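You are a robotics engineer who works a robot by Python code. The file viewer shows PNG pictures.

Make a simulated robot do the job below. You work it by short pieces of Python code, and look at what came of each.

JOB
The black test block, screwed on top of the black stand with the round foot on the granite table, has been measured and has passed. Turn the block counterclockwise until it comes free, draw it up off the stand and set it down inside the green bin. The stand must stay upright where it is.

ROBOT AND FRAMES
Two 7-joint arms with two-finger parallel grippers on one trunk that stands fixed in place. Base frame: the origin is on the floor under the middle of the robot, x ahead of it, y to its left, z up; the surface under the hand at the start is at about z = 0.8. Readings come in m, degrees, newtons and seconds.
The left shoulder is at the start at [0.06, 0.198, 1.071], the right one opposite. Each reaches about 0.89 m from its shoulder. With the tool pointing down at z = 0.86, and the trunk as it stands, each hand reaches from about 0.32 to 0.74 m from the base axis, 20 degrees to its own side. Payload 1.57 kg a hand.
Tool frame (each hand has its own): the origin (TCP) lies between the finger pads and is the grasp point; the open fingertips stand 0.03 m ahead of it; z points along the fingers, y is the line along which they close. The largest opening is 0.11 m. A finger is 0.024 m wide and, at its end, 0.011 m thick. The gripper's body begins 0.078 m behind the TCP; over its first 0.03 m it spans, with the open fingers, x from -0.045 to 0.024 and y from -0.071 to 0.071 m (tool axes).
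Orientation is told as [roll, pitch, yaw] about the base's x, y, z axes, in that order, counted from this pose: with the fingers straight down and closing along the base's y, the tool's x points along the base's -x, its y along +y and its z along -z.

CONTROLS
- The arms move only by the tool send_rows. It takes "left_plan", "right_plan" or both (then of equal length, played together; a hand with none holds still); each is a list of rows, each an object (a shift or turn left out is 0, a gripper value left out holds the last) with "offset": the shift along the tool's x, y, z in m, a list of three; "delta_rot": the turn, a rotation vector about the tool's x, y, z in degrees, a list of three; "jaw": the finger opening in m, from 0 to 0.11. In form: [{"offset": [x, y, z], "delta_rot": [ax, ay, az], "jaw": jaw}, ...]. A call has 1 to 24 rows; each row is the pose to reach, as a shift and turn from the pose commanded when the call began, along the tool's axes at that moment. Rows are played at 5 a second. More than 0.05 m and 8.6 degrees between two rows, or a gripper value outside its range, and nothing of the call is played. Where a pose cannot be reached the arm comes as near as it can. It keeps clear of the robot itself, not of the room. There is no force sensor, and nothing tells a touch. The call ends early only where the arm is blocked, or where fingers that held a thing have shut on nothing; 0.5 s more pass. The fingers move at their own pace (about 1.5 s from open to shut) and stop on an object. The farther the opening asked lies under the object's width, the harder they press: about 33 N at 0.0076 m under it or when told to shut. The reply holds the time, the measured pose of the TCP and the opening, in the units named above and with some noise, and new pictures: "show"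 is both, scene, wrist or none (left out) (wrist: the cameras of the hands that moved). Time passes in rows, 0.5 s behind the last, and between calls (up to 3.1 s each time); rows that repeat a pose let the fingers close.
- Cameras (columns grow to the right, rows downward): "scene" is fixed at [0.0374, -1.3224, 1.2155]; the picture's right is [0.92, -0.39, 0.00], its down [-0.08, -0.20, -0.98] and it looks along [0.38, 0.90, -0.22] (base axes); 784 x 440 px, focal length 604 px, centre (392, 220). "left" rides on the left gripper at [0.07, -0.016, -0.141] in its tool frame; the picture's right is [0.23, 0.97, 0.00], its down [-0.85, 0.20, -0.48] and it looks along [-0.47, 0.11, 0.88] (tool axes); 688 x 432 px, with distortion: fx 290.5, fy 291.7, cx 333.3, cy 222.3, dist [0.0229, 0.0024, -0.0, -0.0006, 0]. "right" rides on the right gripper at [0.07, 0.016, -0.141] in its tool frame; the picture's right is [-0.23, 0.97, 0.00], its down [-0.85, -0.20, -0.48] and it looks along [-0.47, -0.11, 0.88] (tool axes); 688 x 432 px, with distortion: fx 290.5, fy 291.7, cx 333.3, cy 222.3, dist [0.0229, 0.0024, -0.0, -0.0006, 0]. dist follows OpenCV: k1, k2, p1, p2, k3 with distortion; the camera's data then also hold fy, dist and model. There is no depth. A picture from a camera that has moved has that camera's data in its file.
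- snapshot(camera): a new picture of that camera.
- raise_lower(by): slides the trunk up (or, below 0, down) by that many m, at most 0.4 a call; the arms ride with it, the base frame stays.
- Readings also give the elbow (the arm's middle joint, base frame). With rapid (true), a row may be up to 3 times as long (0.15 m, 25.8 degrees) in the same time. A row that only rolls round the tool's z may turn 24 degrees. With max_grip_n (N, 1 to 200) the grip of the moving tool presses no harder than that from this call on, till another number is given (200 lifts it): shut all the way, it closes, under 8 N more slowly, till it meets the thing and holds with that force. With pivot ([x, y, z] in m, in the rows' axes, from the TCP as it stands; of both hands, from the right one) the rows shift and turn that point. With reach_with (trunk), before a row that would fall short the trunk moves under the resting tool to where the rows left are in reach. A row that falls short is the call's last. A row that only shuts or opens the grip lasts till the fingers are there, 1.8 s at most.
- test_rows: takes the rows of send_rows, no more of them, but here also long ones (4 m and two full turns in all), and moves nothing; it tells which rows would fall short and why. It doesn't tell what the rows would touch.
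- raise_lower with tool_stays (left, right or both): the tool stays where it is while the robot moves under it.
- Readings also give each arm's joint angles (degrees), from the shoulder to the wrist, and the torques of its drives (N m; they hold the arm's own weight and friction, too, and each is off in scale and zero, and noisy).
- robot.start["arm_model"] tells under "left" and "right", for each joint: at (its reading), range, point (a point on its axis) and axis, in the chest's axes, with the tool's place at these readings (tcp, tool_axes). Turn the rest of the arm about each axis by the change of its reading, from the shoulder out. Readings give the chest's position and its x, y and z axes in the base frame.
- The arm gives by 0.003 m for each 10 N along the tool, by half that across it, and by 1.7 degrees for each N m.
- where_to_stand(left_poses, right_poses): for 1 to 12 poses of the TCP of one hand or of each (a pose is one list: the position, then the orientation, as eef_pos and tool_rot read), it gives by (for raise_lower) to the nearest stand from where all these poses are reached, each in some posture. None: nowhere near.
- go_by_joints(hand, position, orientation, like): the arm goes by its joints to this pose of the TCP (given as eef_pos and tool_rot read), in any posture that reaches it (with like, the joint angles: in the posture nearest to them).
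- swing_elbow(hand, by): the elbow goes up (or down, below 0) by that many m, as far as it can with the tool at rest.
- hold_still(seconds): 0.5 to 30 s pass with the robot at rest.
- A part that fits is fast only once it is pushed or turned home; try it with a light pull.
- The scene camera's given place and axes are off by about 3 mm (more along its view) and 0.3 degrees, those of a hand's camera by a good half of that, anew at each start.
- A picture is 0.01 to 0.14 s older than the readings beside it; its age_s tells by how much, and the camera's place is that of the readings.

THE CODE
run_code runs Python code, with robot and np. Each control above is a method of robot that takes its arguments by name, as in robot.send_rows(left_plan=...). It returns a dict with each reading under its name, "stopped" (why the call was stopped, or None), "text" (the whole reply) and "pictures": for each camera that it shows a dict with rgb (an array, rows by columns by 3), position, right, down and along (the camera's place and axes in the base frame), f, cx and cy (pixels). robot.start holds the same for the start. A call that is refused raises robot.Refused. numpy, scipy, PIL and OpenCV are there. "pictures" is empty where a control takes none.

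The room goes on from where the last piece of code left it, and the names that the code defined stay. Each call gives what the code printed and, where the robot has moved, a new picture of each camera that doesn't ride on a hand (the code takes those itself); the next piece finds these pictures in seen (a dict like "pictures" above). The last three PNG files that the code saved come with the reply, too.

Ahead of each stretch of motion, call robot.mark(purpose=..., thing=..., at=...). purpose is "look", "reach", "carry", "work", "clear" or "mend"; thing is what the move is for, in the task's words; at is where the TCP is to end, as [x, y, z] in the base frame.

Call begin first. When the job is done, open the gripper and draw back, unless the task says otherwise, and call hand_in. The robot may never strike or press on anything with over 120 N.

Request:
begin()

```text
The code runs in /workdir/runs/start0.
t: 0.0
left_eef_pos: [0.4603, -0.0495, 1.0314]
left_tool_rot: [0.0, 0.2, 0.0]
left_opening: 0.11
left_joint angles: [-51.4, 32.8, -19.5, 88.6, -6.5, 71.6, 36.4]
left_joint torques: [-4.46, -12.07, 0.67, -7.61, 0.09, 0.07, 0.01]
left_elbow: [0.1925, 0.148, 1.3479]
right_eef_pos: [0.3138, -0.3408, 1.0672]
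right_tool_rot: [0.1, 0.1, 0.0]
right_opening: 0.1101
right_joint angles: [28.5, -22.2, 13.0, 121.8, -14.9, 74.6, -12.9]
right_joint torques: [-1.23, -5.3, 2.04, -7.76, -0.07, 0.08, -0.05]
right_elbow: [-0.0112, -0.2571, 1.3686]
trunk travel left (down, up): [-0.519, 0.071]
chest position: [0.0017, -0.001, 1.0705]
chest axes: [[1.0, 0.0004, -0.001], [-0.0004, 1.0, 0.0009], [0.001, -0.0009, 1.0]]
at 0 s; pictures: scene
```

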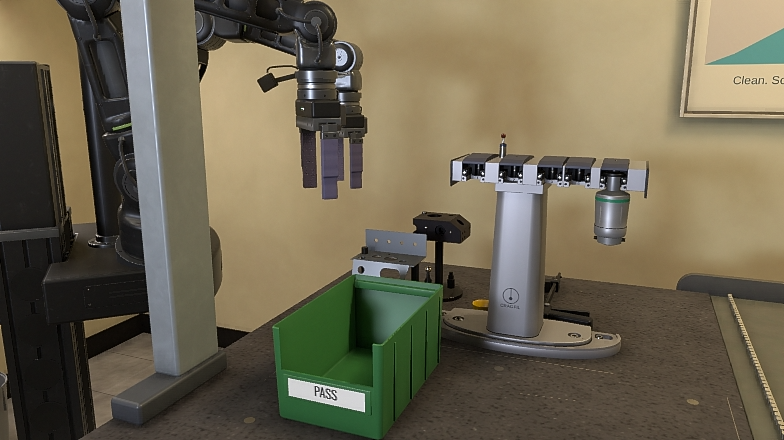

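```python
from PIL import Image
import cv2, json
print(robot.start.keys())
print(robot.start['arm_model'])
P={}
for c in ['scene','left','right']:
    r=robot.snapshot(camera=c)
    p=r['pictures'][c]; P[c]=p
    print(c,{k:v for k,v in p.items() if k!='rgb'})
    im=Image.fromarray(p['rgb']); im.resize((im.width*2,im.height*2),Image.LANCZOS).save(c+'0.png')
```

```text
dict_keys(['stopped', 'text', 't', 'left_eef_pos', 'left_tool_rot', 'left_opening', 'left_joint angles', 'left_joint torques', 'left_elbow', 'right_eef_pos', 'right_tool_rot', 'right_opening', 'right_joint angles', 'right_joint torques', 'right_elbow', 'trunk travel left (down, up)', 'chest position', 'chest axes', 'pictures', 'arm_model'])
{'left': {'at': [-51.36, 32.78, -19.47, 88.6, -6.48, 71.59, 36.45], 'range': [[-129.0, 129.0], [-84.0, 118.0], [-147.0, 147.0], [2.0, 147.0], [-164.0, 164.0], [-81.0, 81.0], [-172.0, 172.0]], 'point': [[0.0591, 0.1443, -0.1504], [0.059, 0.1993, 0.0001], [0.0901, 0.1893, 0.0865], [0.1901, 0.1458, 0.276], [0.2835, 0.0819, 0.2763], [0.4574, -0.0465, 0.2047], [0.4575, -0.0466, 0.1347]], 'axis': [[-0.0009, 0.3437, 0.9391], [0.7813, 0.5864, -0.2139], [-0.3372, 0.1082, -0.9352], [0.5615, 0.8205, -0.1075], [-0.7637, 0.5638, 0.3144], [0.5938, 0.8046, -0.0004], [-0.001, 0.0012, 1.0]], 'slides': [False, False, False, False, False, False, False], 'tcp': [0.4577, -0.0468, -0.0383], 'tool_axes': [[-1.0, -0.0004, -0.001], [-0.0004, 1.0, -0.0012], [0.001, -0.0012, -1.0]]}, 'right': {'at': [28.51, -22.16, 13.04, 121.81, -14.89, 74.62, -12.87], 'range': [[-129.0, 129.0], [-84.0, 118.0], [-147.0, 147.0], [2.0, 147.0], [-164.0, 164.0], [-81.0, 81.0], [-172.0, 172.0]], 'point': [[0.0591, -0.1427, -0.1501], [0.059, -0.1975, 0.0005], [0.0283, -0.2111, 0.0865], [-0.0109, -0.2554, 0.297], [0.0968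, -0.2894, 0.3023], [0.311, -0.3383, 0.2421], [0.311, -0.3384, 0.1721]], 'axis': [[0.0009, 0.3421, -0.9397], [0.477, 0.8257, 0.3011], [-0.3324, -0.1476, 0.9315], [0.2811, 0.9273, 0.2472], [0.9403, -0.2145, -0.2643], [0.2223, 0.975, -0.0005], [0.0008, -0.0007, -1.0]], 'slides': [False, False, False, False, False, False, False], 'tcp': [0.3112, -0.3385, -0.0009], 'tool_axes': [[-1.0, -0.0004, -0.0008], [-0.0004, 1.0, -0.0007], [0.0008, -0.0007, -1.0]]}}
scene {'position': array([ 0.0374, -1.3224,  1.2155]), 'right': array([ 0.9223, -0.3864,  0.    ]), 'down': array([-0.0835, -0.1993, -0.9764]), 'along': array([ 0.3773,  0.9005, -0.2161]), 'f': 604.4, 'cx': 392.0, 'cy': 220.0, 'age_s': 0.111}
left {'position': array([ 0.3925, -0.0636,  1.1714]), 'right': array([-0.2282,  0.9736,  0.0013]), 'down': array([0.8556, 0.1999, 0.4774]), 'along': array([ 0.4646,  0.11  , -0.8787]), 'f': 290.5, 'cx': 333.3, 'cy': 222.3, 'fy': 291.7, 'dist': array([ 0.0229,  0.0024, -0.    , -0.0006,  0.    ]), 'model': 'radial', 'age_s': 0.047}
right {'position': array([ 0.2445, -0.325 ,  1.2076]), 'right': array([0.2265, 0.974 , 0.0035]), 'down': array([ 0.8548, -0.2005,  0.4785]), 'along': array([ 0.4669, -0.1054, -0.878 ]), 'f': 290.5, 'cx': 333.3, 'cy': 222.3, 'fy': 291.7, 'dist': array([ 0.0229,  0.0024, -0.    , -0.0006,  0.    ]), 'model': 'radial', 'age_s': 0.021}
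at 0 s; pictures: scene0.png, left0.png, right0.png
```

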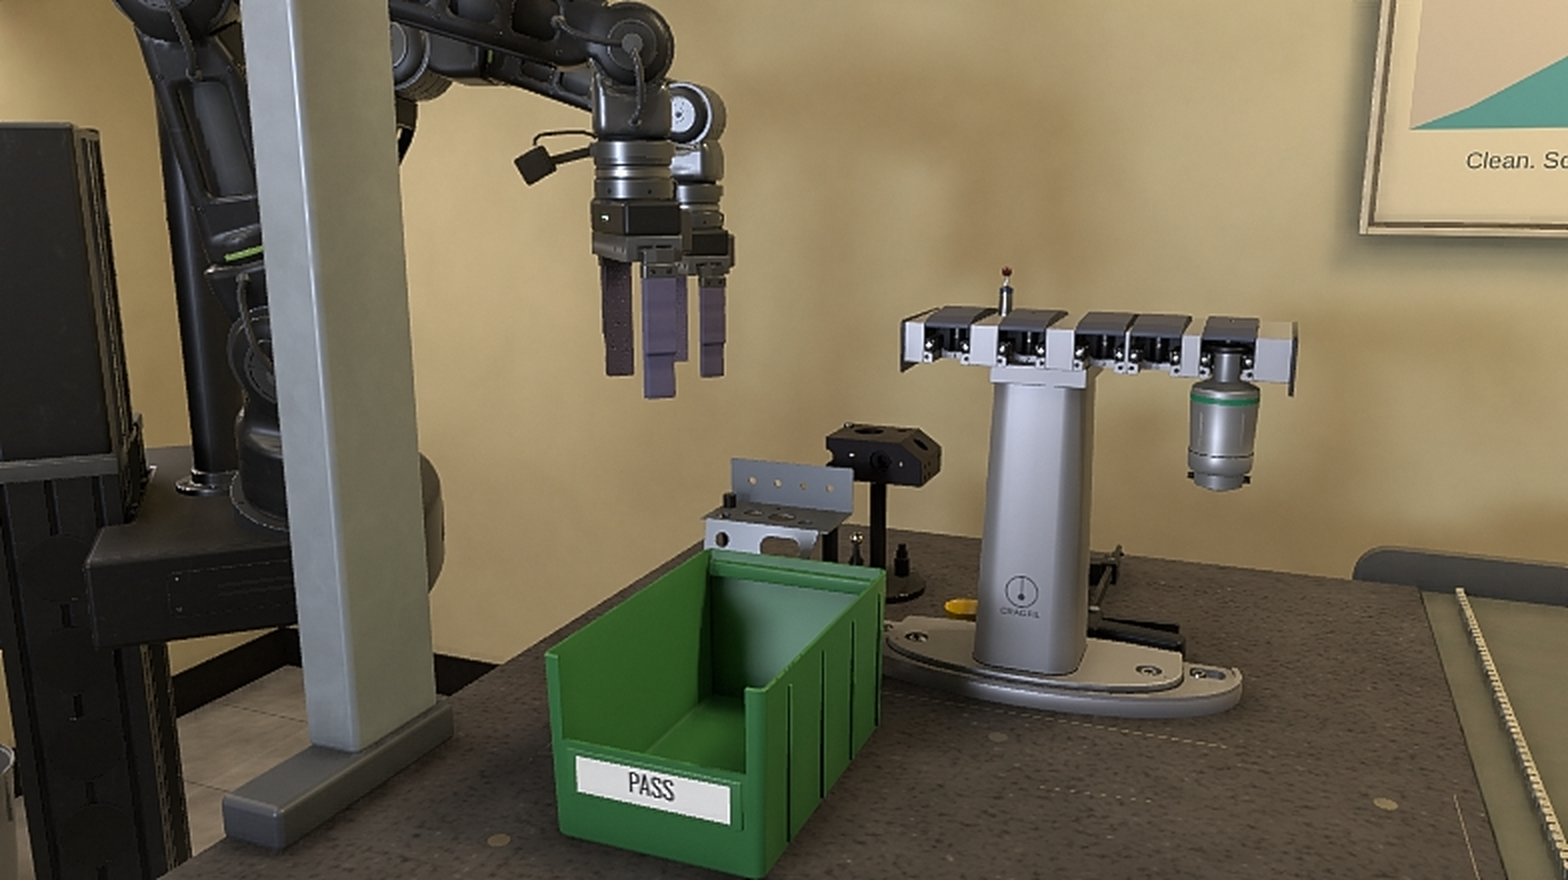

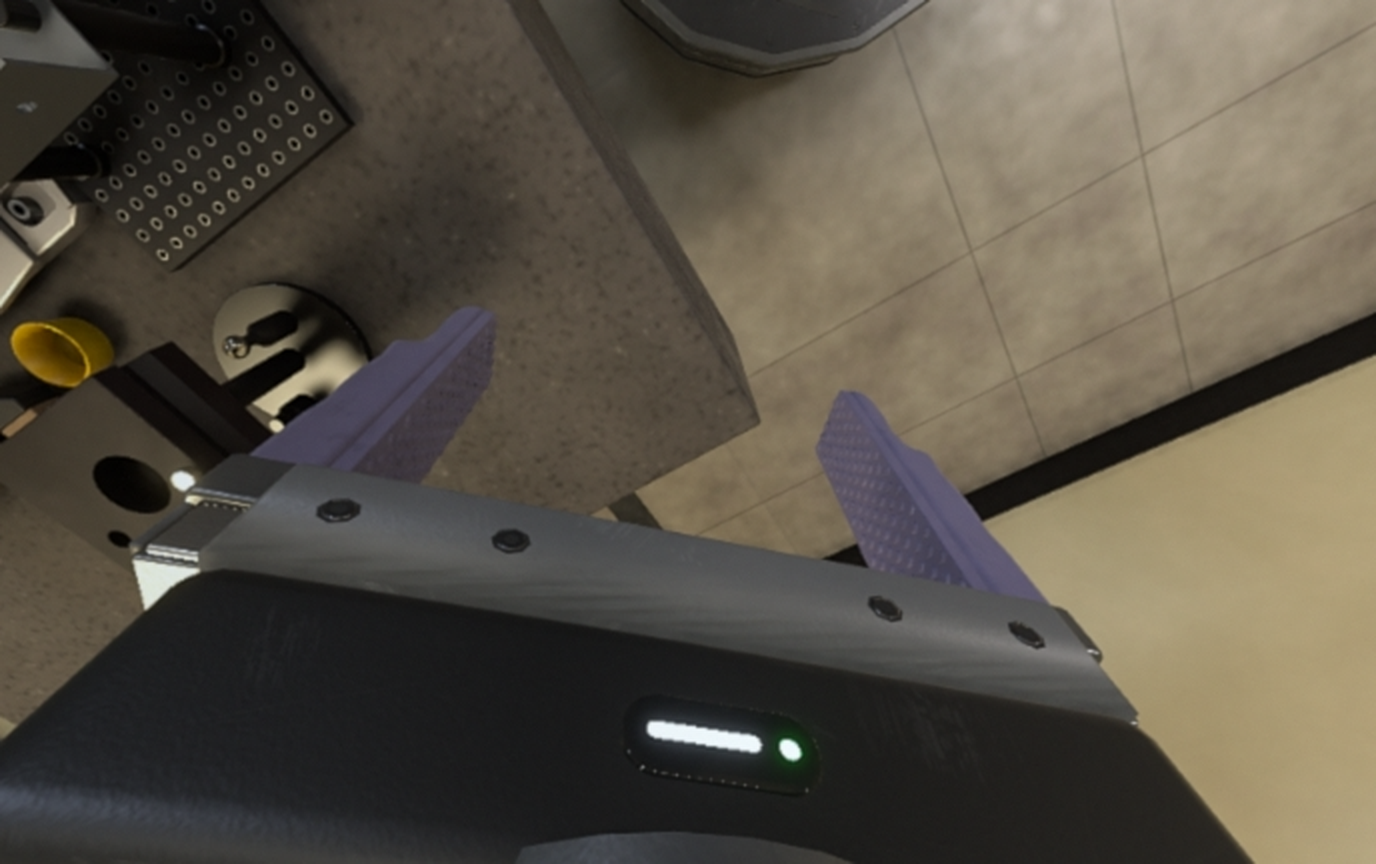

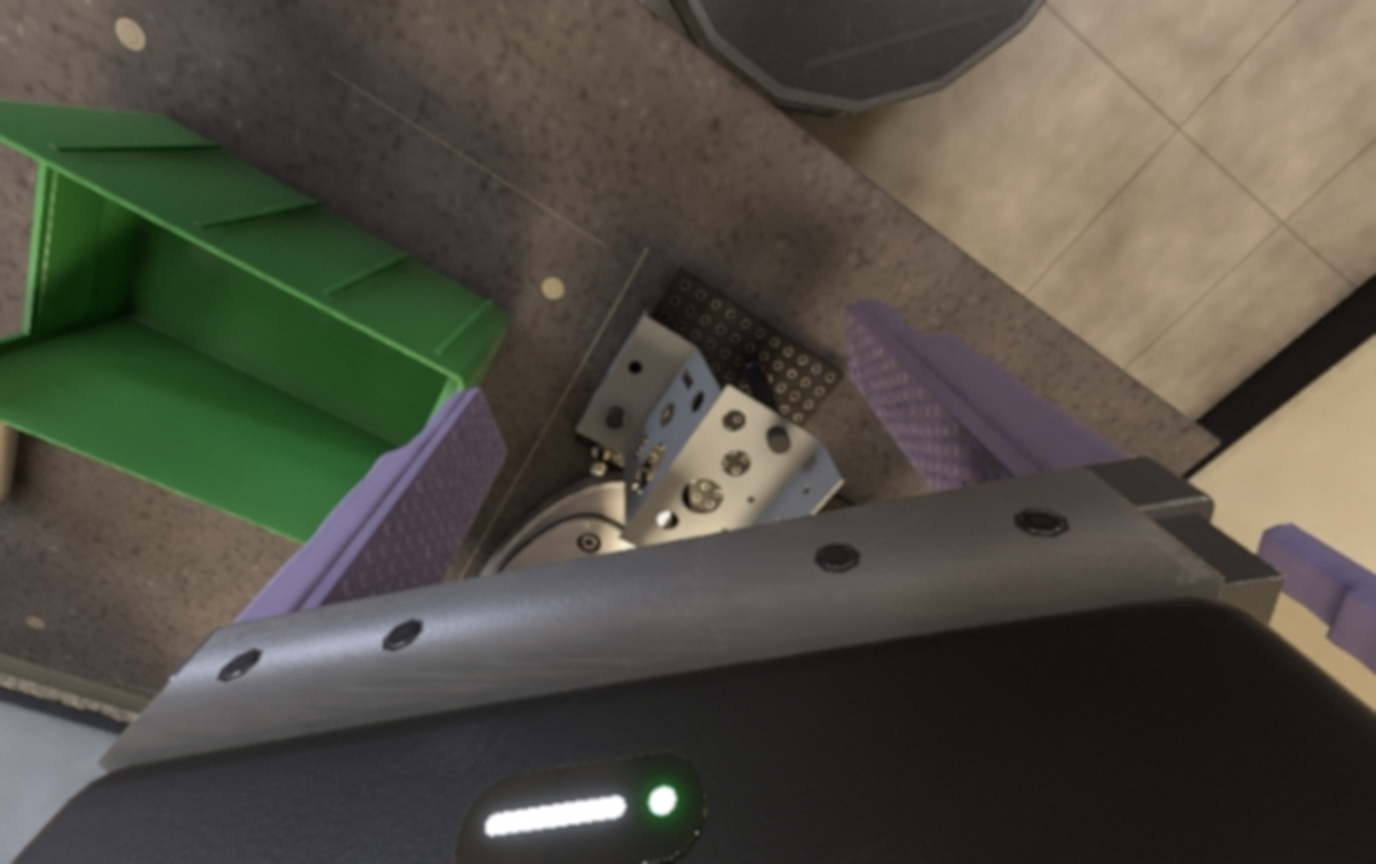

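```python
def crop(p,box,s,name,gamma=1.0,grid=None):
    a=p['rgb'] if isinstance(p,dict) else p
    a=(255*(a/255.)**gamma).astype(np.uint8)
    im=Image.fromarray(a).crop(box); im=im.resize((int(im.width*s),int(im.height*s)),Image.BICUBIC)
    if grid:
        from PIL import ImageDraw
        d=ImageDraw.Draw(im)
        for x in range((box[0]//grid+1)*grid,box[2],grid):
            X=(x+.5-box[0])*s; d.line([(X,0),(X,8)],fill=(255,255,0)); d.text((X+2,8),str(x),fill=(255,255,0))
        for y in range((box[1]//grid+1)*grid,box[3],grid):
            Y=(y+.5-box[1])*s; d.line([(0,Y),(8,Y)],fill=(255,255,0)); d.text((10,Y-5),str(y),fill=(255,255,0))
    im.save(name)
def avg(c,n=8):
    ps=[robot.snapshot(camera=c)['pictures'][c] for i in range(n)]
    p=dict(ps[0]); p['rgb']=np.mean([q['rgb'] for q in ps],0).astype(np.uint8)
    for k in ['position','right','down','along']: p[k]=np.mean([q[k] for q in ps],0)
    return p
S0=avg('scene'); L0=avg('left'); R0=avg('right')
crop(S0,(340,190,520,340),7,'a.png',0.6,10)
crop(L0,(0,90,240,330),5,'b.png',0.6,10)
print(robot.snapshot(camera='scene')['text'])
```

```text
taken
at 0 s; pictures: a.png, b.png
```

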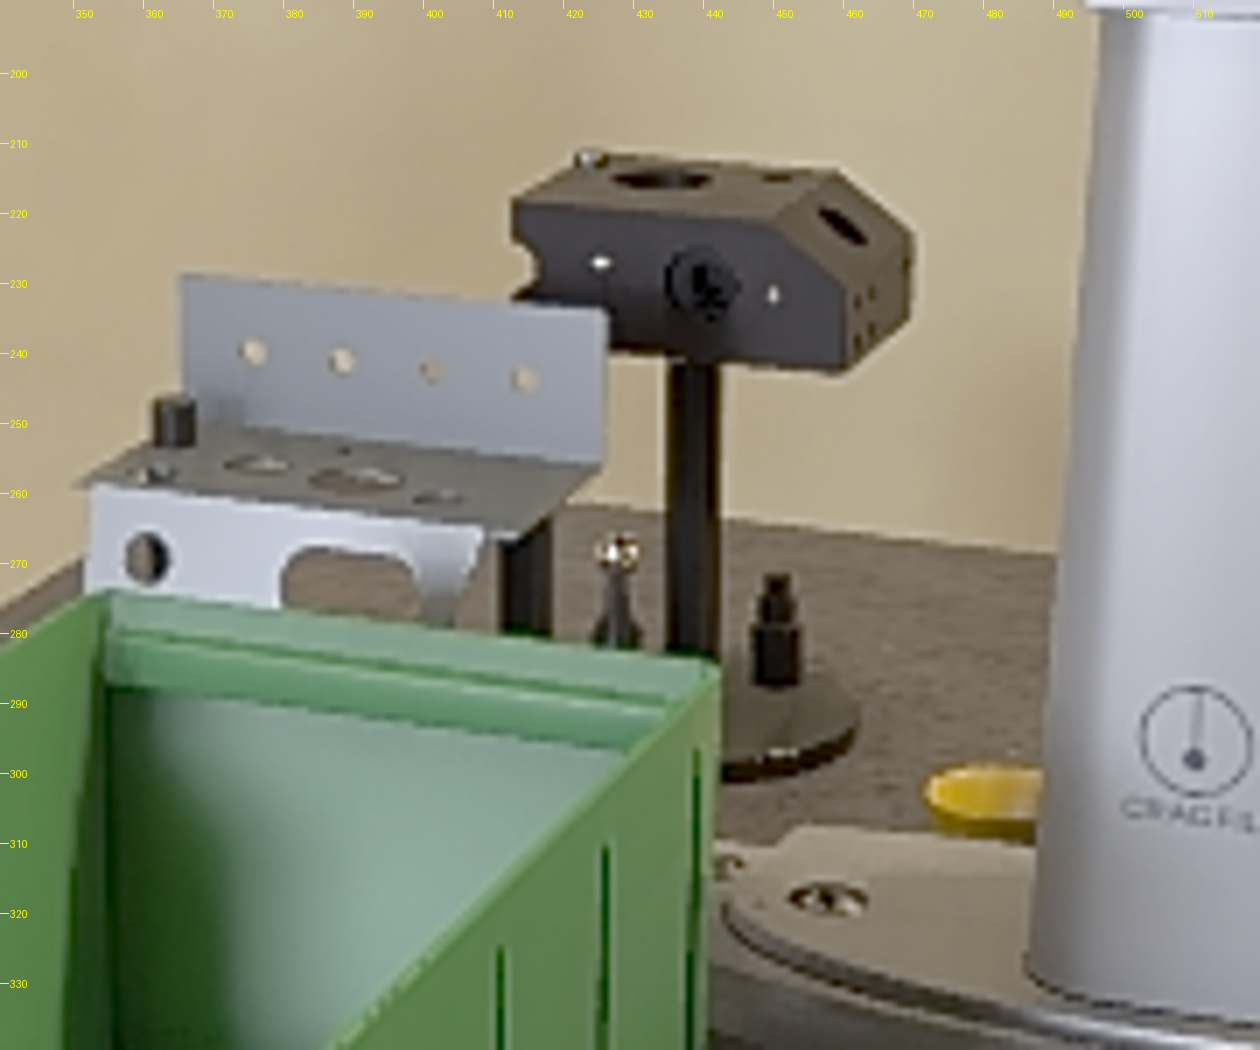

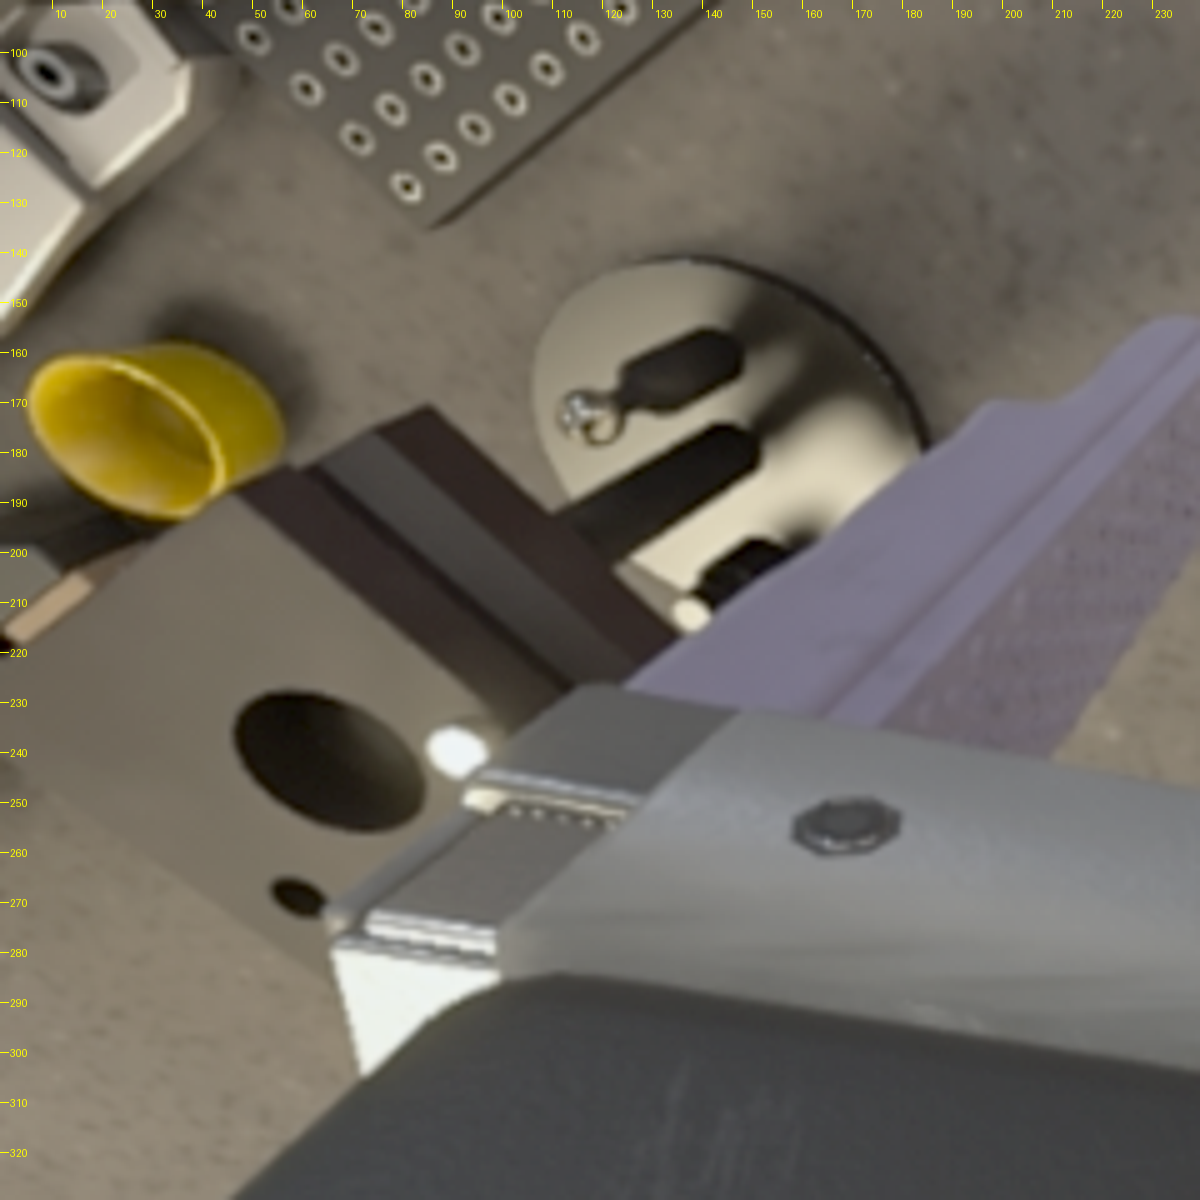

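```python
def ray(p,uv):
    u,v=uv
    if 'dist' in p:
        K=np.array([[p['f'],0,p['cx']],[0,p['fy'],p['cy']],[0,0,1.]])
        x,y=cv2.undistortPoints(np.array([[[u,v]]],float),K,np.array(p['dist']))[0,0]
    else: x,y=(u-p['cx'])/p['f'],(v-p['cy'])/p['f']
    d=x*np.array(p['right'])+y*np.array(p['down'])+np.array(p['along'])
    return np.array(p['position']),d/np.linalg.norm(d)
def tri(*obs):
    A=np.zeros((3,3));b=np.zeros(3);rs=[ray(p,uv) for p,uv in obs]
    for o,d in rs:
        M=np.eye(3)-np.outer(d,d);A+=M;b+=M@o
    X=np.linalg.solve(A,b)
    return X.round(4),[round(np.linalg.norm(np.cross(X-o,d)),4) for o,d in rs]
def onz(p,uv,z):
    o,d=ray(p,uv); return (o+d*(z-o[2])/d[2]).round(4)
def proj(p,X):
    X=np.atleast_2d(X)-p['position']
    C=np.stack([X@p['right'],X@p['down'],X@p['along']],1)
    if 'dist' in p:
        K=np.array([[p['f'],0,p['cx']],[0,p['fy'],p['cy']],[0,0,1.]])
        return cv2.projectPoints(C,np.zeros(3),np.zeros(3),K,np.array(p['dist']))[0][:,0]
    return C[:,:2]/C[:,2:]*p['f']+[p['cx'],p['cy']]
for n,s,l in [('ball',(427.7,268.3),(117,172.5)),('wball',(423.7,212),(90.5,240)),('hole',(434,215),(65.5,241.5)),('corner',(412.6,218),(45,187.5)),('smallhole',(450.3,214.8),(59,269)),('peg',(450.5,272),(137.5,212))]:
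    print(n,tri((S0,s),(L0,l)))
for z in [0.8,0.81,0.82]:
    print(z,onz(L0,(144,181.5),z),[onz(L0,q,z) for q in [(106,165),(135,141),(170,158),(184,180),(115,191),(135,209)]], onz(S0,(462,292),z),onz(S0,(443,301),z))
crop(S0,(260,260,460,440),6,'a.png',0.7,10)
crop(R0,(0,30,440,320),3,'b.png',0.7,20)
crop(S0,(430,120,670,370),5,'c.png',0.7,10)
```

```text
ball (array([ 0.5538, -0.2733,  0.8568]), [np.float64(0.0013), np.float64(0.0013)])
wball (array([ 0.5651, -0.2296,  0.9635]), [np.float64(0.0007), np.float64(0.0007)])
hole (array([ 0.5758, -0.2533,  0.96  ]), [np.float64(0.0021), np.float64(0.0021)])
corner (array([ 0.5265, -0.2582,  0.9596]), [np.float64(0.0013), np.float64(0.0013)])
smallhole (array([ 0.6075, -0.264 ,  0.96  ]), [np.float64(0.0019), np.float64(0.0019)])
peg (array([ 0.6104, -0.2657,  0.8401]), [np.float64(0.0009), np.float64(0.0009)])
0.8 [ 0.5862 -0.2776  0.8   ] [array([ 0.5739, -0.3226,  0.8   ]), array([ 0.5332, -0.2842,  0.8   ]), array([ 0.5453, -0.2432,  0.8   ]), array([ 0.5718, -0.2263,  0.8   ]), array([ 0.6093, -0.316 ,  0.8   ]), array([ 0.6315, -0.2926,  0.8   ])] [ 0.6301 -0.2824  0.8   ] [ 0.569 -0.315  0.8  ]
0.81 [ 0.581  -0.2718  0.81  ] [array([ 0.5691, -0.3156,  0.81  ]), array([ 0.5294, -0.2782,  0.81  ]), array([ 0.5412, -0.2384,  0.81  ]), array([ 0.567 , -0.2219,  0.81  ]), array([ 0.6035, -0.3092,  0.81  ]), array([ 0.6251, -0.2864,  0.81  ])] [ 0.6158 -0.3075  0.81  ] [ 0.5562 -0.3393  0.81  ]
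0.82 [ 0.5758 -0.2661  0.82  ] [array([ 0.5642, -0.3087,  0.82  ]), array([ 0.5256, -0.2723,  0.82  ]), array([ 0.5371, -0.2336,  0.82  ]), array([ 0.5622, -0.2176,  0.82  ]), array([ 0.5977, -0.3024,  0.82  ]), array([ 0.6187, -0.2803,  0.82  ])] [ 0.6016 -0.3325  0.82  ] [ 0.5434 -0.3635  0.82  ]
at 0 s; pictures: a.png, b.png, c.png
```

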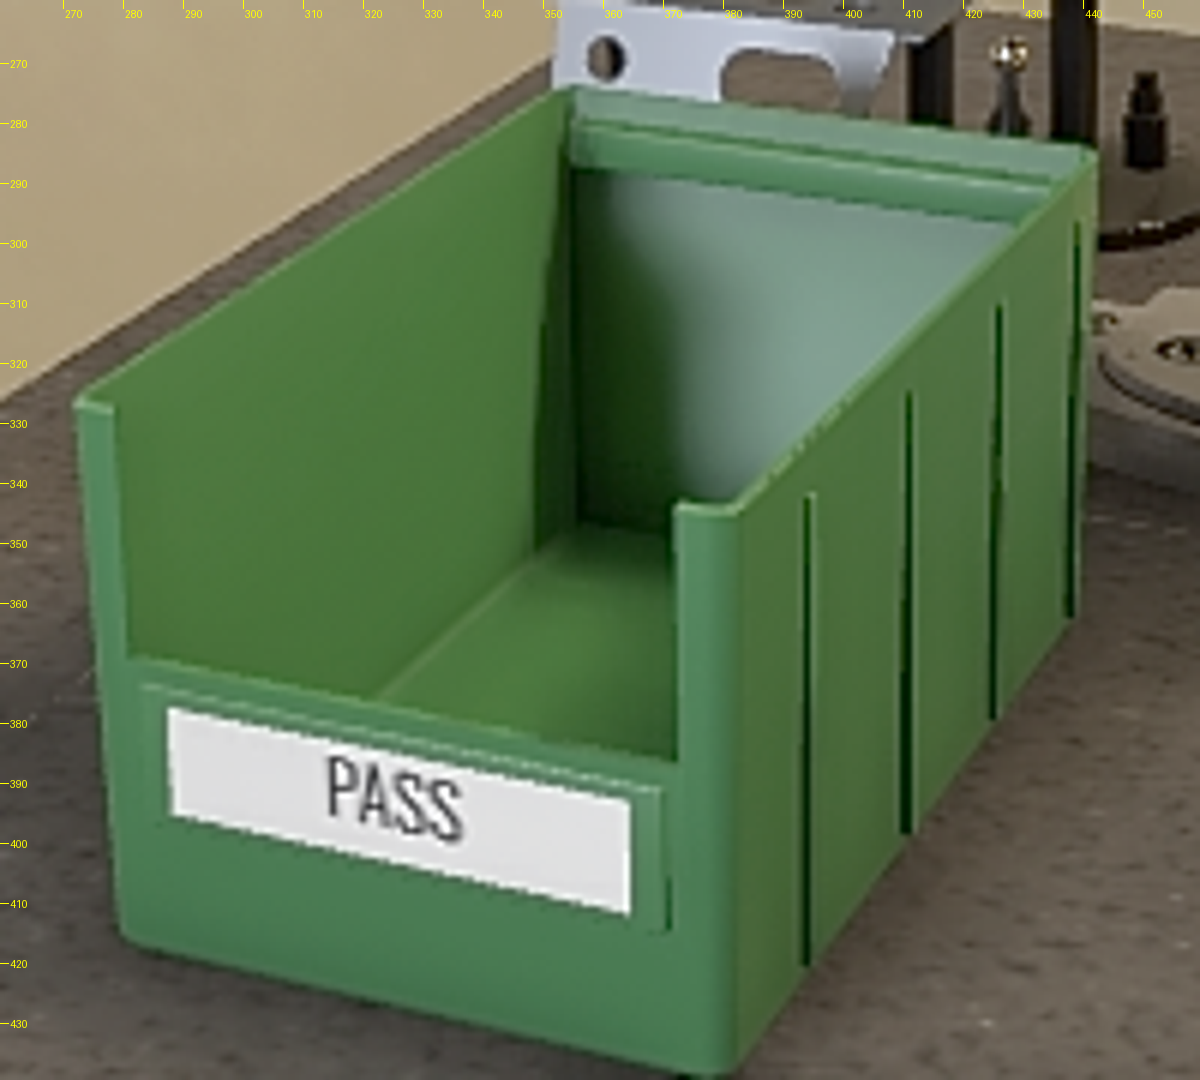

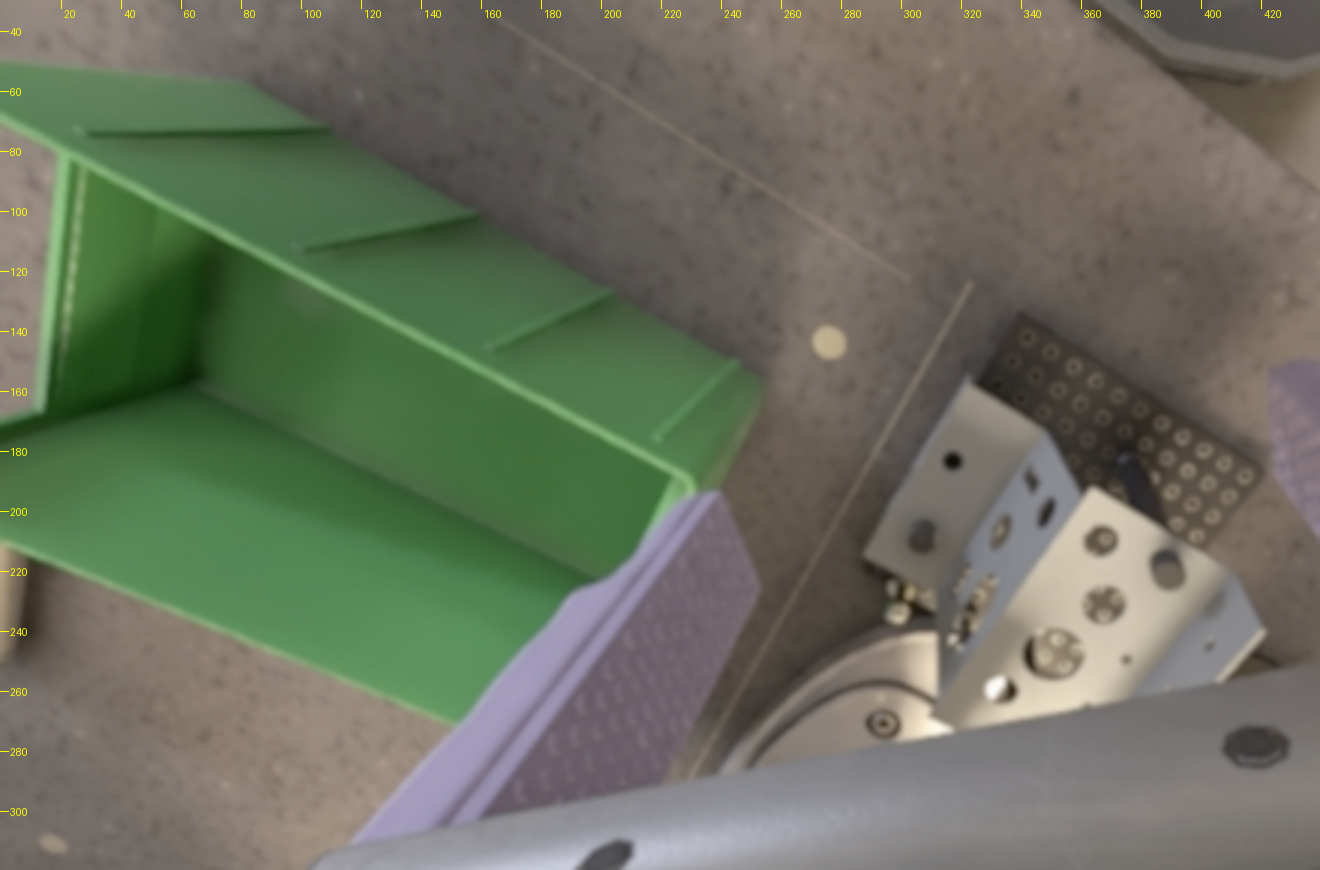

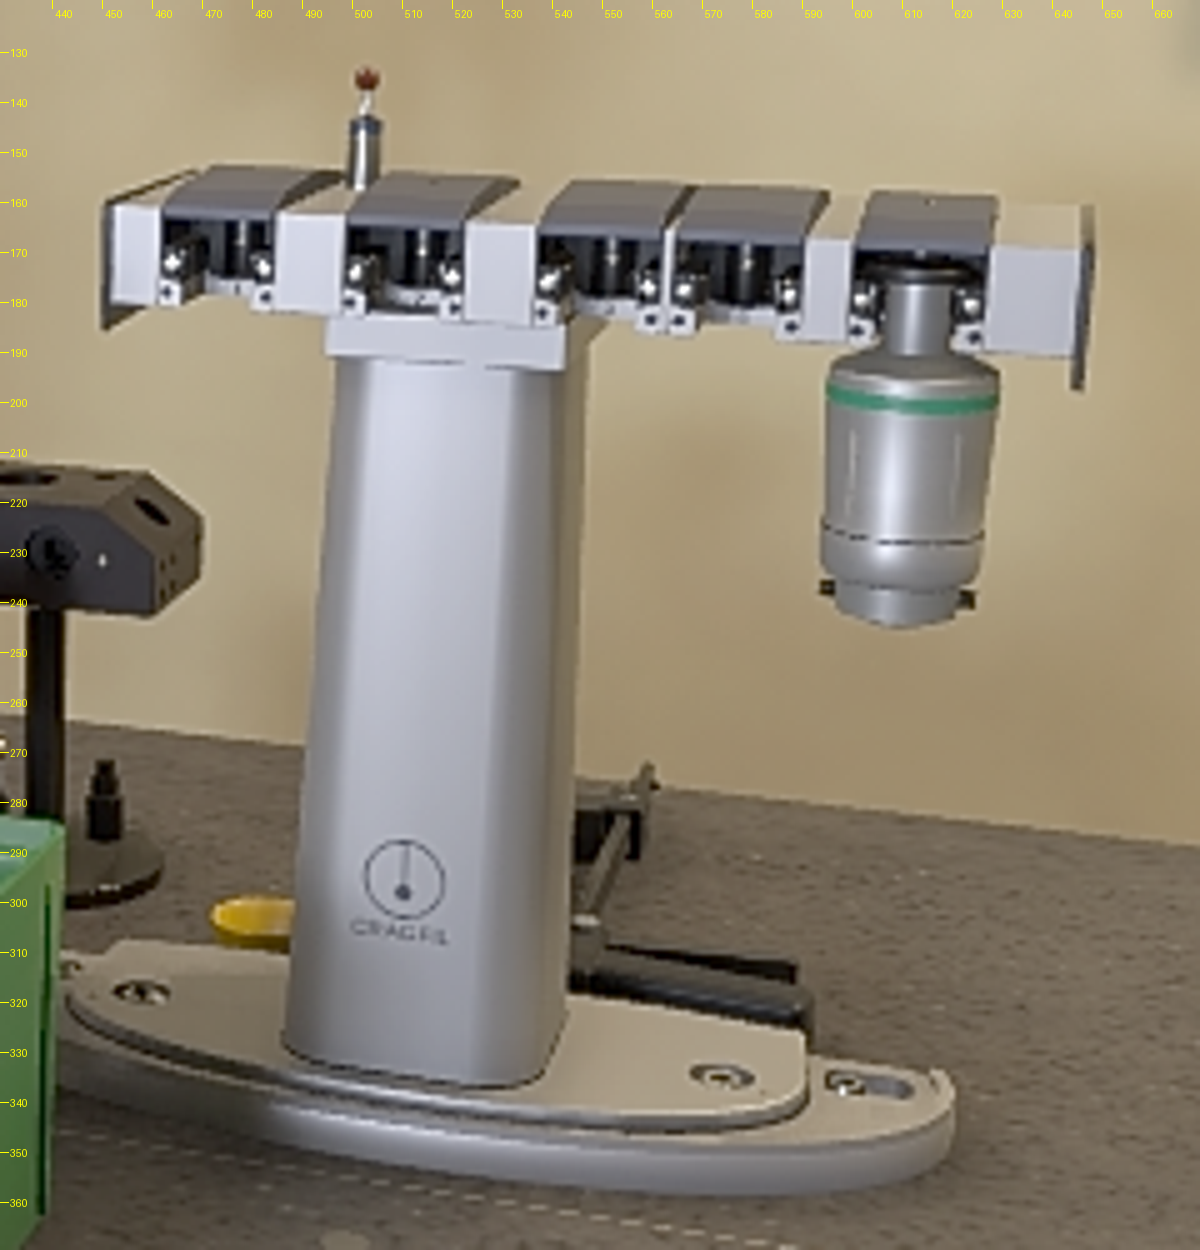

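```python
print('block top',[onz(S0,q,0.96) for q in [(412.6,218),(449,220.7),(459.3,213.7),(424,211.5)]])
print('block top L',[onz(L0,q,0.96) for q in [(45,187.5),(97,232),(0,222),(60,282),(10,247)]])
print('bottom corner L', [onz(L0,(85,170.5),z) for z in (0.915,0.92,0.925)])
print('bin'); 
print(tri((S0,(354,274)),(R0,(230,189))))
print([onz(S0,q,0.8) for q in [(280,417),(381,439.5),(439,360)]])
print([onz(R0,q,0.8) for q in [(81,57),(255,156),(64,157),(195,222)]])
for z in (0.91,0.92): print(z,[onz(S0,q,z) for q in [(272,326),(382.5,344.5),(442,284.5),(354,274)]],[onz(R0,q,z) for q in [(0,67),(230,189),(0,210),(150,270)]])
print('sheet')
for n,s,l in [('top corner',(365.3,228.7),(421,240)),('knob',(364.3,246.7),(389,221)),('front corner',(351,258.5),(363.5,191.5)),('fr right',(412.5,266),(310.5,268)),('big hole',(390,258),(351,247))]:
    print(n,tri((S0,s),(R0,l)))
print('L',tri((S0,(365.3,228.7)),(L0,(58,37))))
print('plate',[onz(R0,q,0.81) for q in [(340,134),(422,186)]],[onz(L0,q,0.81) for q in [(85,135),(175,62)]])
print('rack screw',tri((S0,(458,318)),(R0,(294,270.5))))
print('rack base',[onz(S0,q,0.8) for q in [(620,347),(580,358),(500,350),(440,337)]],[onz(S0,q,0.826) for q in [(486,328),(530,337),(543,323),(573,335),(458,318)]])
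print('yellow',[onz(L0,q,0.8) for q in [(56,176),(35,158)]], [onz(L0,(25,176),z) for z in (0.815,0.825,0.835)],[onz(S0,(472,302),z) for z in (0.815,0.825,0.835)])
print('pillar',[onz(S0,q,0.8) for q in [(112,418),(140,424),(227,368)]])
print('table',[onz(L0,q,0.8) for q in [(255,0),(379,212),(290,258)]],[onz(R0,q,0.8) for q in [(322,0),(600,218)]])
```

```text
block top [array([ 0.5283, -0.2566,  0.96  ]), array([ 0.5834, -0.3064,  0.96  ]), array([ 0.634 , -0.2559,  0.96  ]), array([ 0.5769, -0.2078,  0.96  ])]
block top L [array([ 0.5249, -0.2569,  0.96  ]), array([ 0.5577, -0.2256,  0.96  ]), array([ 0.5646, -0.2966,  0.96  ]), array([ 0.6203, -0.2643,  0.96  ]), array([ 0.5888, -0.2958,  0.96  ])]
bottom corner L [array([ 0.5274, -0.2609,  0.915 ]), array([ 0.5248, -0.257 ,  0.92  ]), array([ 0.5222, -0.2532,  0.925 ])]
bin
(array([ 0.3339, -0.4551,  0.9249]), [np.float64(0.0017), np.float64(0.0017)])
[array([ 0.1767, -0.617 ,  0.8   ]), array([ 0.2778, -0.7144,  0.8   ]), array([ 0.4411, -0.548 ,  0.8   ])]
[array([ 0.1746, -0.6162,  0.8   ]), array([ 0.3322, -0.4578,  0.8   ]), array([ 0.2754, -0.7152,  0.8   ]), array([ 0.4107, -0.5872,  0.8   ])]
0.91 [array([ 0.179 , -0.5792,  0.91  ]), array([ 0.2905, -0.6887,  0.91  ]), array([ 0.4615, -0.5143,  0.91  ]), array([ 0.3515, -0.4089,  0.91  ])] [array([ 0.1864, -0.6092,  0.91  ]), array([ 0.3368, -0.4613,  0.91  ]), array([ 0.3041, -0.7139,  0.91  ]), array([ 0.4165, -0.6014,  0.91  ])]
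0.92 [array([ 0.1744, -0.6036,  0.92  ]), array([ 0.2822, -0.7094,  0.92  ]), array([ 0.4477, -0.5407,  0.92  ]), array([ 0.3412, -0.4388,  0.92  ])] [array([ 0.1883, -0.5997,  0.92  ]), array([ 0.3337, -0.4567,  0.92  ]), array([ 0.3021, -0.7009,  0.92  ]), array([ 0.4107, -0.5921,  0.92  ])]
sheet
top corner (array([ 0.4224, -0.2718,  0.951 ]), [np.float64(0.0002), np.float64(0.0002)])
knob (array([ 0.4095, -0.2986,  0.9232]), [np.float64(0.001), np.float64(0.001)])
front corner (array([ 0.375 , -0.3199,  0.9096]), [np.float64(0.0019), np.float64(0.0019)])
fr right (array([ 0.4608, -0.4041,  0.9097]), [np.float64(0.0001), np.float64(0.0001)])
big hole (array([ 0.4413, -0.3475,  0.9109]), [np.float64(0.0007), np.float64(0.0007)])
L (array([ 0.427 , -0.2433,  0.9425]), [np.float64(0.006), np.float64(0.006)])
plate [array([ 0.3277, -0.3337,  0.81  ]), array([ 0.427 , -0.2331,  0.81  ])] [array([ 0.5359, -0.3342,  0.81  ]), array([ 0.4318, -0.229 ,  0.81  ])]
rack screw (array([ 0.524 , -0.4556,  0.8221]), [np.float64(0.0009), np.float64(0.0009)])
rack base [array([ 0.7354, -0.6193,  0.8   ]), array([ 0.6479, -0.627 ,  0.8   ]), array([ 0.5485, -0.5535,  0.8   ]), array([ 0.4829, -0.4699,  0.8   ])] [array([ 0.5418, -0.5198,  0.826 ]), array([ 0.5871, -0.5785,  0.826 ]), array([ 0.6418, -0.5383,  0.826 ]), array([ 0.6554, -0.5985,  0.826 ]), array([ 0.5206, -0.4631,  0.826 ])]
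yellow [array([ 0.6045, -0.3862,  0.8   ]), array([ 0.5849, -0.4058,  0.8   ])] [array([ 0.6047, -0.4091,  0.815 ]), array([ 0.5988, -0.3994,  0.825 ]), array([ 0.5928, -0.3897,  0.835 ])] [array([ 0.5982, -0.3776,  0.815 ]), array([ 0.5842, -0.4012,  0.825 ]), array([ 0.5702, -0.4248,  0.835 ])]
pillar [array([-0.0225, -0.5361,  0.8   ]), array([ 0.0104, -0.5652,  0.8   ]), array([ 0.1333, -0.4487,  0.8   ])]
table [array([ 0.3574, -0.153 ,  0.8   ]), array([0.5578, 0.0426, 0.8   ]), array([ 0.6655, -0.0684,  0.8   ])] [array([ 0.1838, -0.3223,  0.8   ]), array([0.549 , 0.0334, 0.8   ])]
at 0 s; pictures: none, as the robot has not moved
```

```python
from scipy.spatial.transform import Rotation as Rot, Slerp
R00=np.diag([-1.,1,-1])
def Rrpy(rpy): return Rot.from_euler('xyz',rpy,degrees=True).as_matrix()@R00
def rpy(R): return Rot.from_matrix(R@R00.T).as_euler('xyz',degrees=True)
crop(S0,(240,0,390,210),5,'a.png',0.6,10)
st=robot.start
pr=np.array(st['right_eef_pos']);Rr=Rrpy(st['right_tool_rot'])
for q in [(0,0,0),(0.07,0.016,-0.141),(0.10,0.016,-0.15),(0,-0.055,0.03),(0,-0.066,0.03),(0.024,0.071,-0.078),(-0.045,-0.071,-0.078)]:
    print(q,proj(S0,pr+Rr@np.array(q)))
def side(head,tilt,up):
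    h,t=np.radians([head,tilt])
    z=np.array([np.cos(h)*np.cos(t),np.sin(h)*np.cos(t),-np.sin(t)])
    y=np.array([-np.sin(h),np.cos(h),0])*(-1 if up else 1)
    return np.stack([np.cross(y,z),y,z],1)
def row(p0,R0_,p,R,jaw=None):
    d={'offset':(R0_.T@(np.array(p)-p0)).tolist(),'delta_rot':Rot.from_matrix(R0_.T@R).as_rotvec(degrees=True).tolist()}
    if jaw is not None: d['jaw']=float(jaw)
    return d
pl=np.array(st['left_eef_pos']);Rl=Rrpy(st['left_tool_rot'])
post=np.array([0.583,-0.271,0.885])
for head in (-45,-65,-85):
  for tilt,up in ((15,False),(0,True)):
    R=side(head,tilt,up)
    r=robot.test_rows(left_plan=[row(pl,Rl,post-0.12*R[:,2],R),row(pl,Rl,post-0.012*R[:,2],R)])
    print(head,tilt,up,r['text'])
print(r.keys())
```

```text
(0, 0, 0) [[318.32581995 176.21476114]]
(0.07, 0.016, -0.141) [[271.57643268  90.76152707]]
(0.1, 0.016, -0.15) [[252.58914165  85.01284978]]
(0, -0.055, 0.03) [[328.18540844 199.23766053]]
(0, -0.066, 0.03) [[330.18782301 200.40658719]]
(0.024, 0.071, -0.078) [[292.75508748 127.26305454]]
(-0.045, -0.071, -0.078) [[357.08497834 131.86693174]]
-45 15 False every row is in reach
-45 0 True every row is in reach
-65 15 False every row is in reach
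-65 0 True every row is in reach
-85 15 False every row is in reach
-85 0 True every row is in reach
dict_keys(['stopped', 'text', 'every row is in reach', 'pictures'])
at 0 s; pictures: scene, a.png
```

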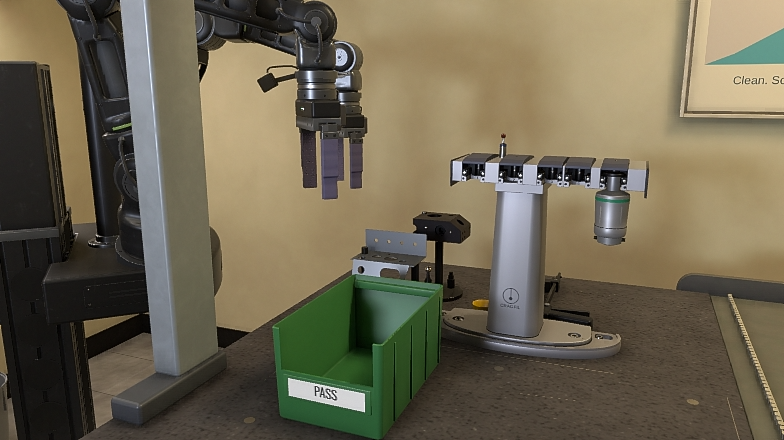

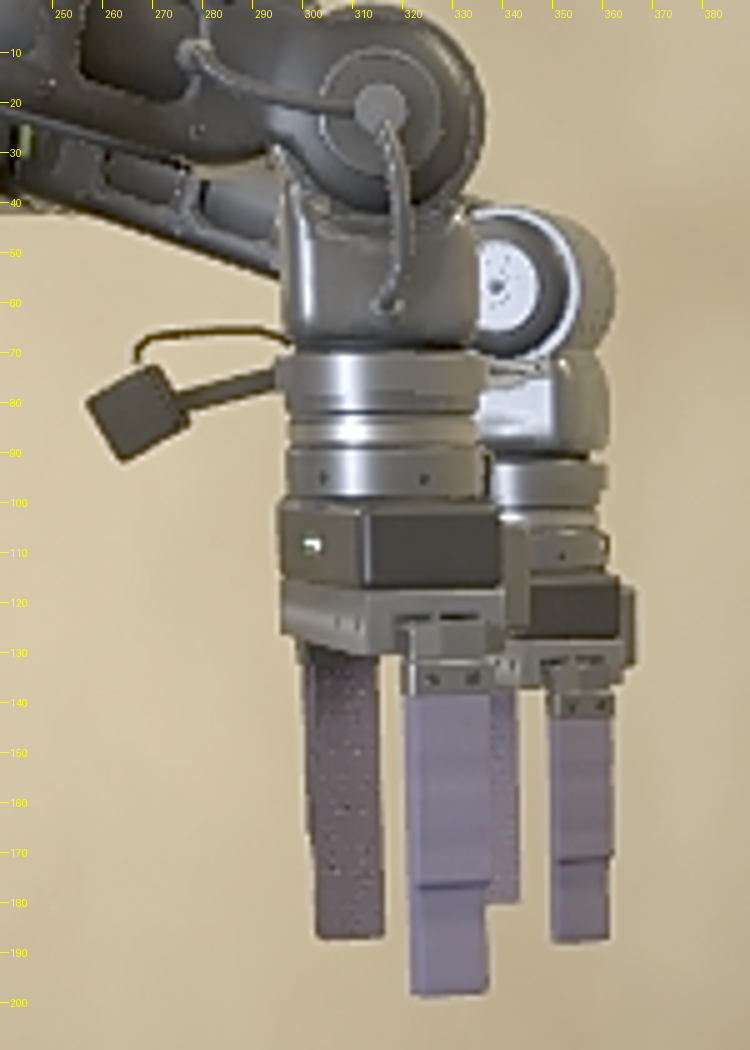

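```python
AM=robot.start['arm_model']
def fk(hand,q,chest=np.array([0.0017,-0.001,1.0705])):
    m=AM[hand];R=np.eye(3);t=np.zeros(3);pts=[];axs=[]
    for i in range(7):
        p=np.array(m['point'][i]);a=np.array(m['axis'][i]);a/=np.linalg.norm(a)
        pts.append(R@p+t+chest);axs.append(R@a)
        Q=Rot.from_rotvec(a*np.radians(q[i]-m['at'][i])).as_matrix()
        t=R@(p-Q@p)+t;R=R@Q
    return R@np.array(m['tcp'])+t+chest,R@np.array(m['tool_axes']).T,np.array(pts),np.array(axs)
def ik(hand,q,p,R):
    q=np.array(q,float)
    for it in range(60):
        pp,RR,pts,axs=fk(hand,q)
        e=np.r_[p-pp,0.3*Rot.from_matrix(R@RR.T).as_rotvec()]
        if np.linalg.norm(e)<1e-5:break
        J=np.vstack([np.cross(axs,pp-pts).T,0.3*axs.T])
        q+=np.degrees(J.T@np.linalg.solve(J@J.T+1e-4*np.eye(6),e))
    return q
def prof(n,a=0.25):
    t=(np.arange(n)+.5)/n; v=np.minimum(1,np.minimum(t,1-t)/a); v=np.sin(v*np.pi/2)
    return np.cumsum(v)/v.sum()
def bez(pts,s):
    pts=[np.array(p,float) for p in pts]
    while len(pts)>1: pts=[a*(1-s)+b*s for a,b in zip(pts,pts[1:])]
    return pts[0]
def slerp(A,B,s): return A@Rot.from_rotvec(s*Rot.from_matrix(A.T@B).as_rotvec()).as_matrix()
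def onu(p,uv,u):
    o,d=ray(p,uv);n=np.array([.7071,.7071,0]);return (o+d*(u-o@n)/(d@n)).round(3)
for u in (0,0.02): print('rack front',onu(S0,(450,160),u),onu(S0,(646,167),u))
for u in (0.07,0.09,0.11): print('rack back',onu(S0,(469,153.5),u),onu(S0,(503,133),u))
post=np.array([0.582,-0.271,0.888])
for head in (-55,-65,-75):
    RL=side(head,5,True); q=st['left_joint angles']
    for s in prof(24):
        q=ik('left',q,bez([pl,post-0.12*RL[:,2]],s),slerp(Rl,RL,s))
    print(head,q.round(),fk('left',q)[2][3].round(3))
    q=ik('left',q,post-0.01*RL[:,2],RL);print(head,q.round(),fk('left',q)[2][3].round(3))
    lp=[row(pl,Rl,post-0.12*RL[:,2],RL,0.05)]+[row(pl,Rl,post-0.005*RL[:,2],RL,0.016)]*4
    rp=[row(pr,Rr,[0.582,-0.271,1.03],Rrpy([0,0,-45]))]+[row(pr,Rr,[0.582,-0.271,0.955],Rrpy([0,0,y]),0.1) for y in (-45,15,75,135)]
    print(robot.test_rows(left_plan=lp,right_plan=rp)['text'])
q=ik('right',st['right_joint angles'],np.array([0.582,-0.271,0.955]),Rrpy([0,0,-45]));print(q.round())
```

```text
rack front [ 0.486 -0.486  1.103] [ 0.687 -0.687  1.106]
rack front [ 0.496 -0.468  1.1  ] [ 0.701 -0.673  1.103]
rack back [ 0.544 -0.445  1.106] [ 0.583 -0.484  1.142]
rack back [ 0.554 -0.427  1.104] [ 0.594 -0.467  1.14 ]
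rack back [ 0.565 -0.409  1.102] [ 0.605 -0.45   1.139]
-55 [ -3.  60.  16. 119. 143.  59. -23.] [0.344 0.217 1.195]
-55 [-11.  72.  18.  95. 147.  48. -20.] [0.357 0.155 1.153]
every row is in reach
-65 [  1.  60.  14. 111. 121.  51.  -7.] [0.344 0.238 1.19 ]
-65 [ -8.  72.  17.  90. 125.  43.  -4.] [0.36  0.169 1.146]
every row is in reach
-75 [  1.  61.  11. 100.  99.  52.  13.] [0.348 0.238 1.181]
-75 [ -8.  74.  14.  82. 102.  44.  17.] [0.362 0.167 1.138]
every row is in reach
[ 24.  37.  32.  79. -40.  74.  61.]
at 0 s; pictures: scene
```

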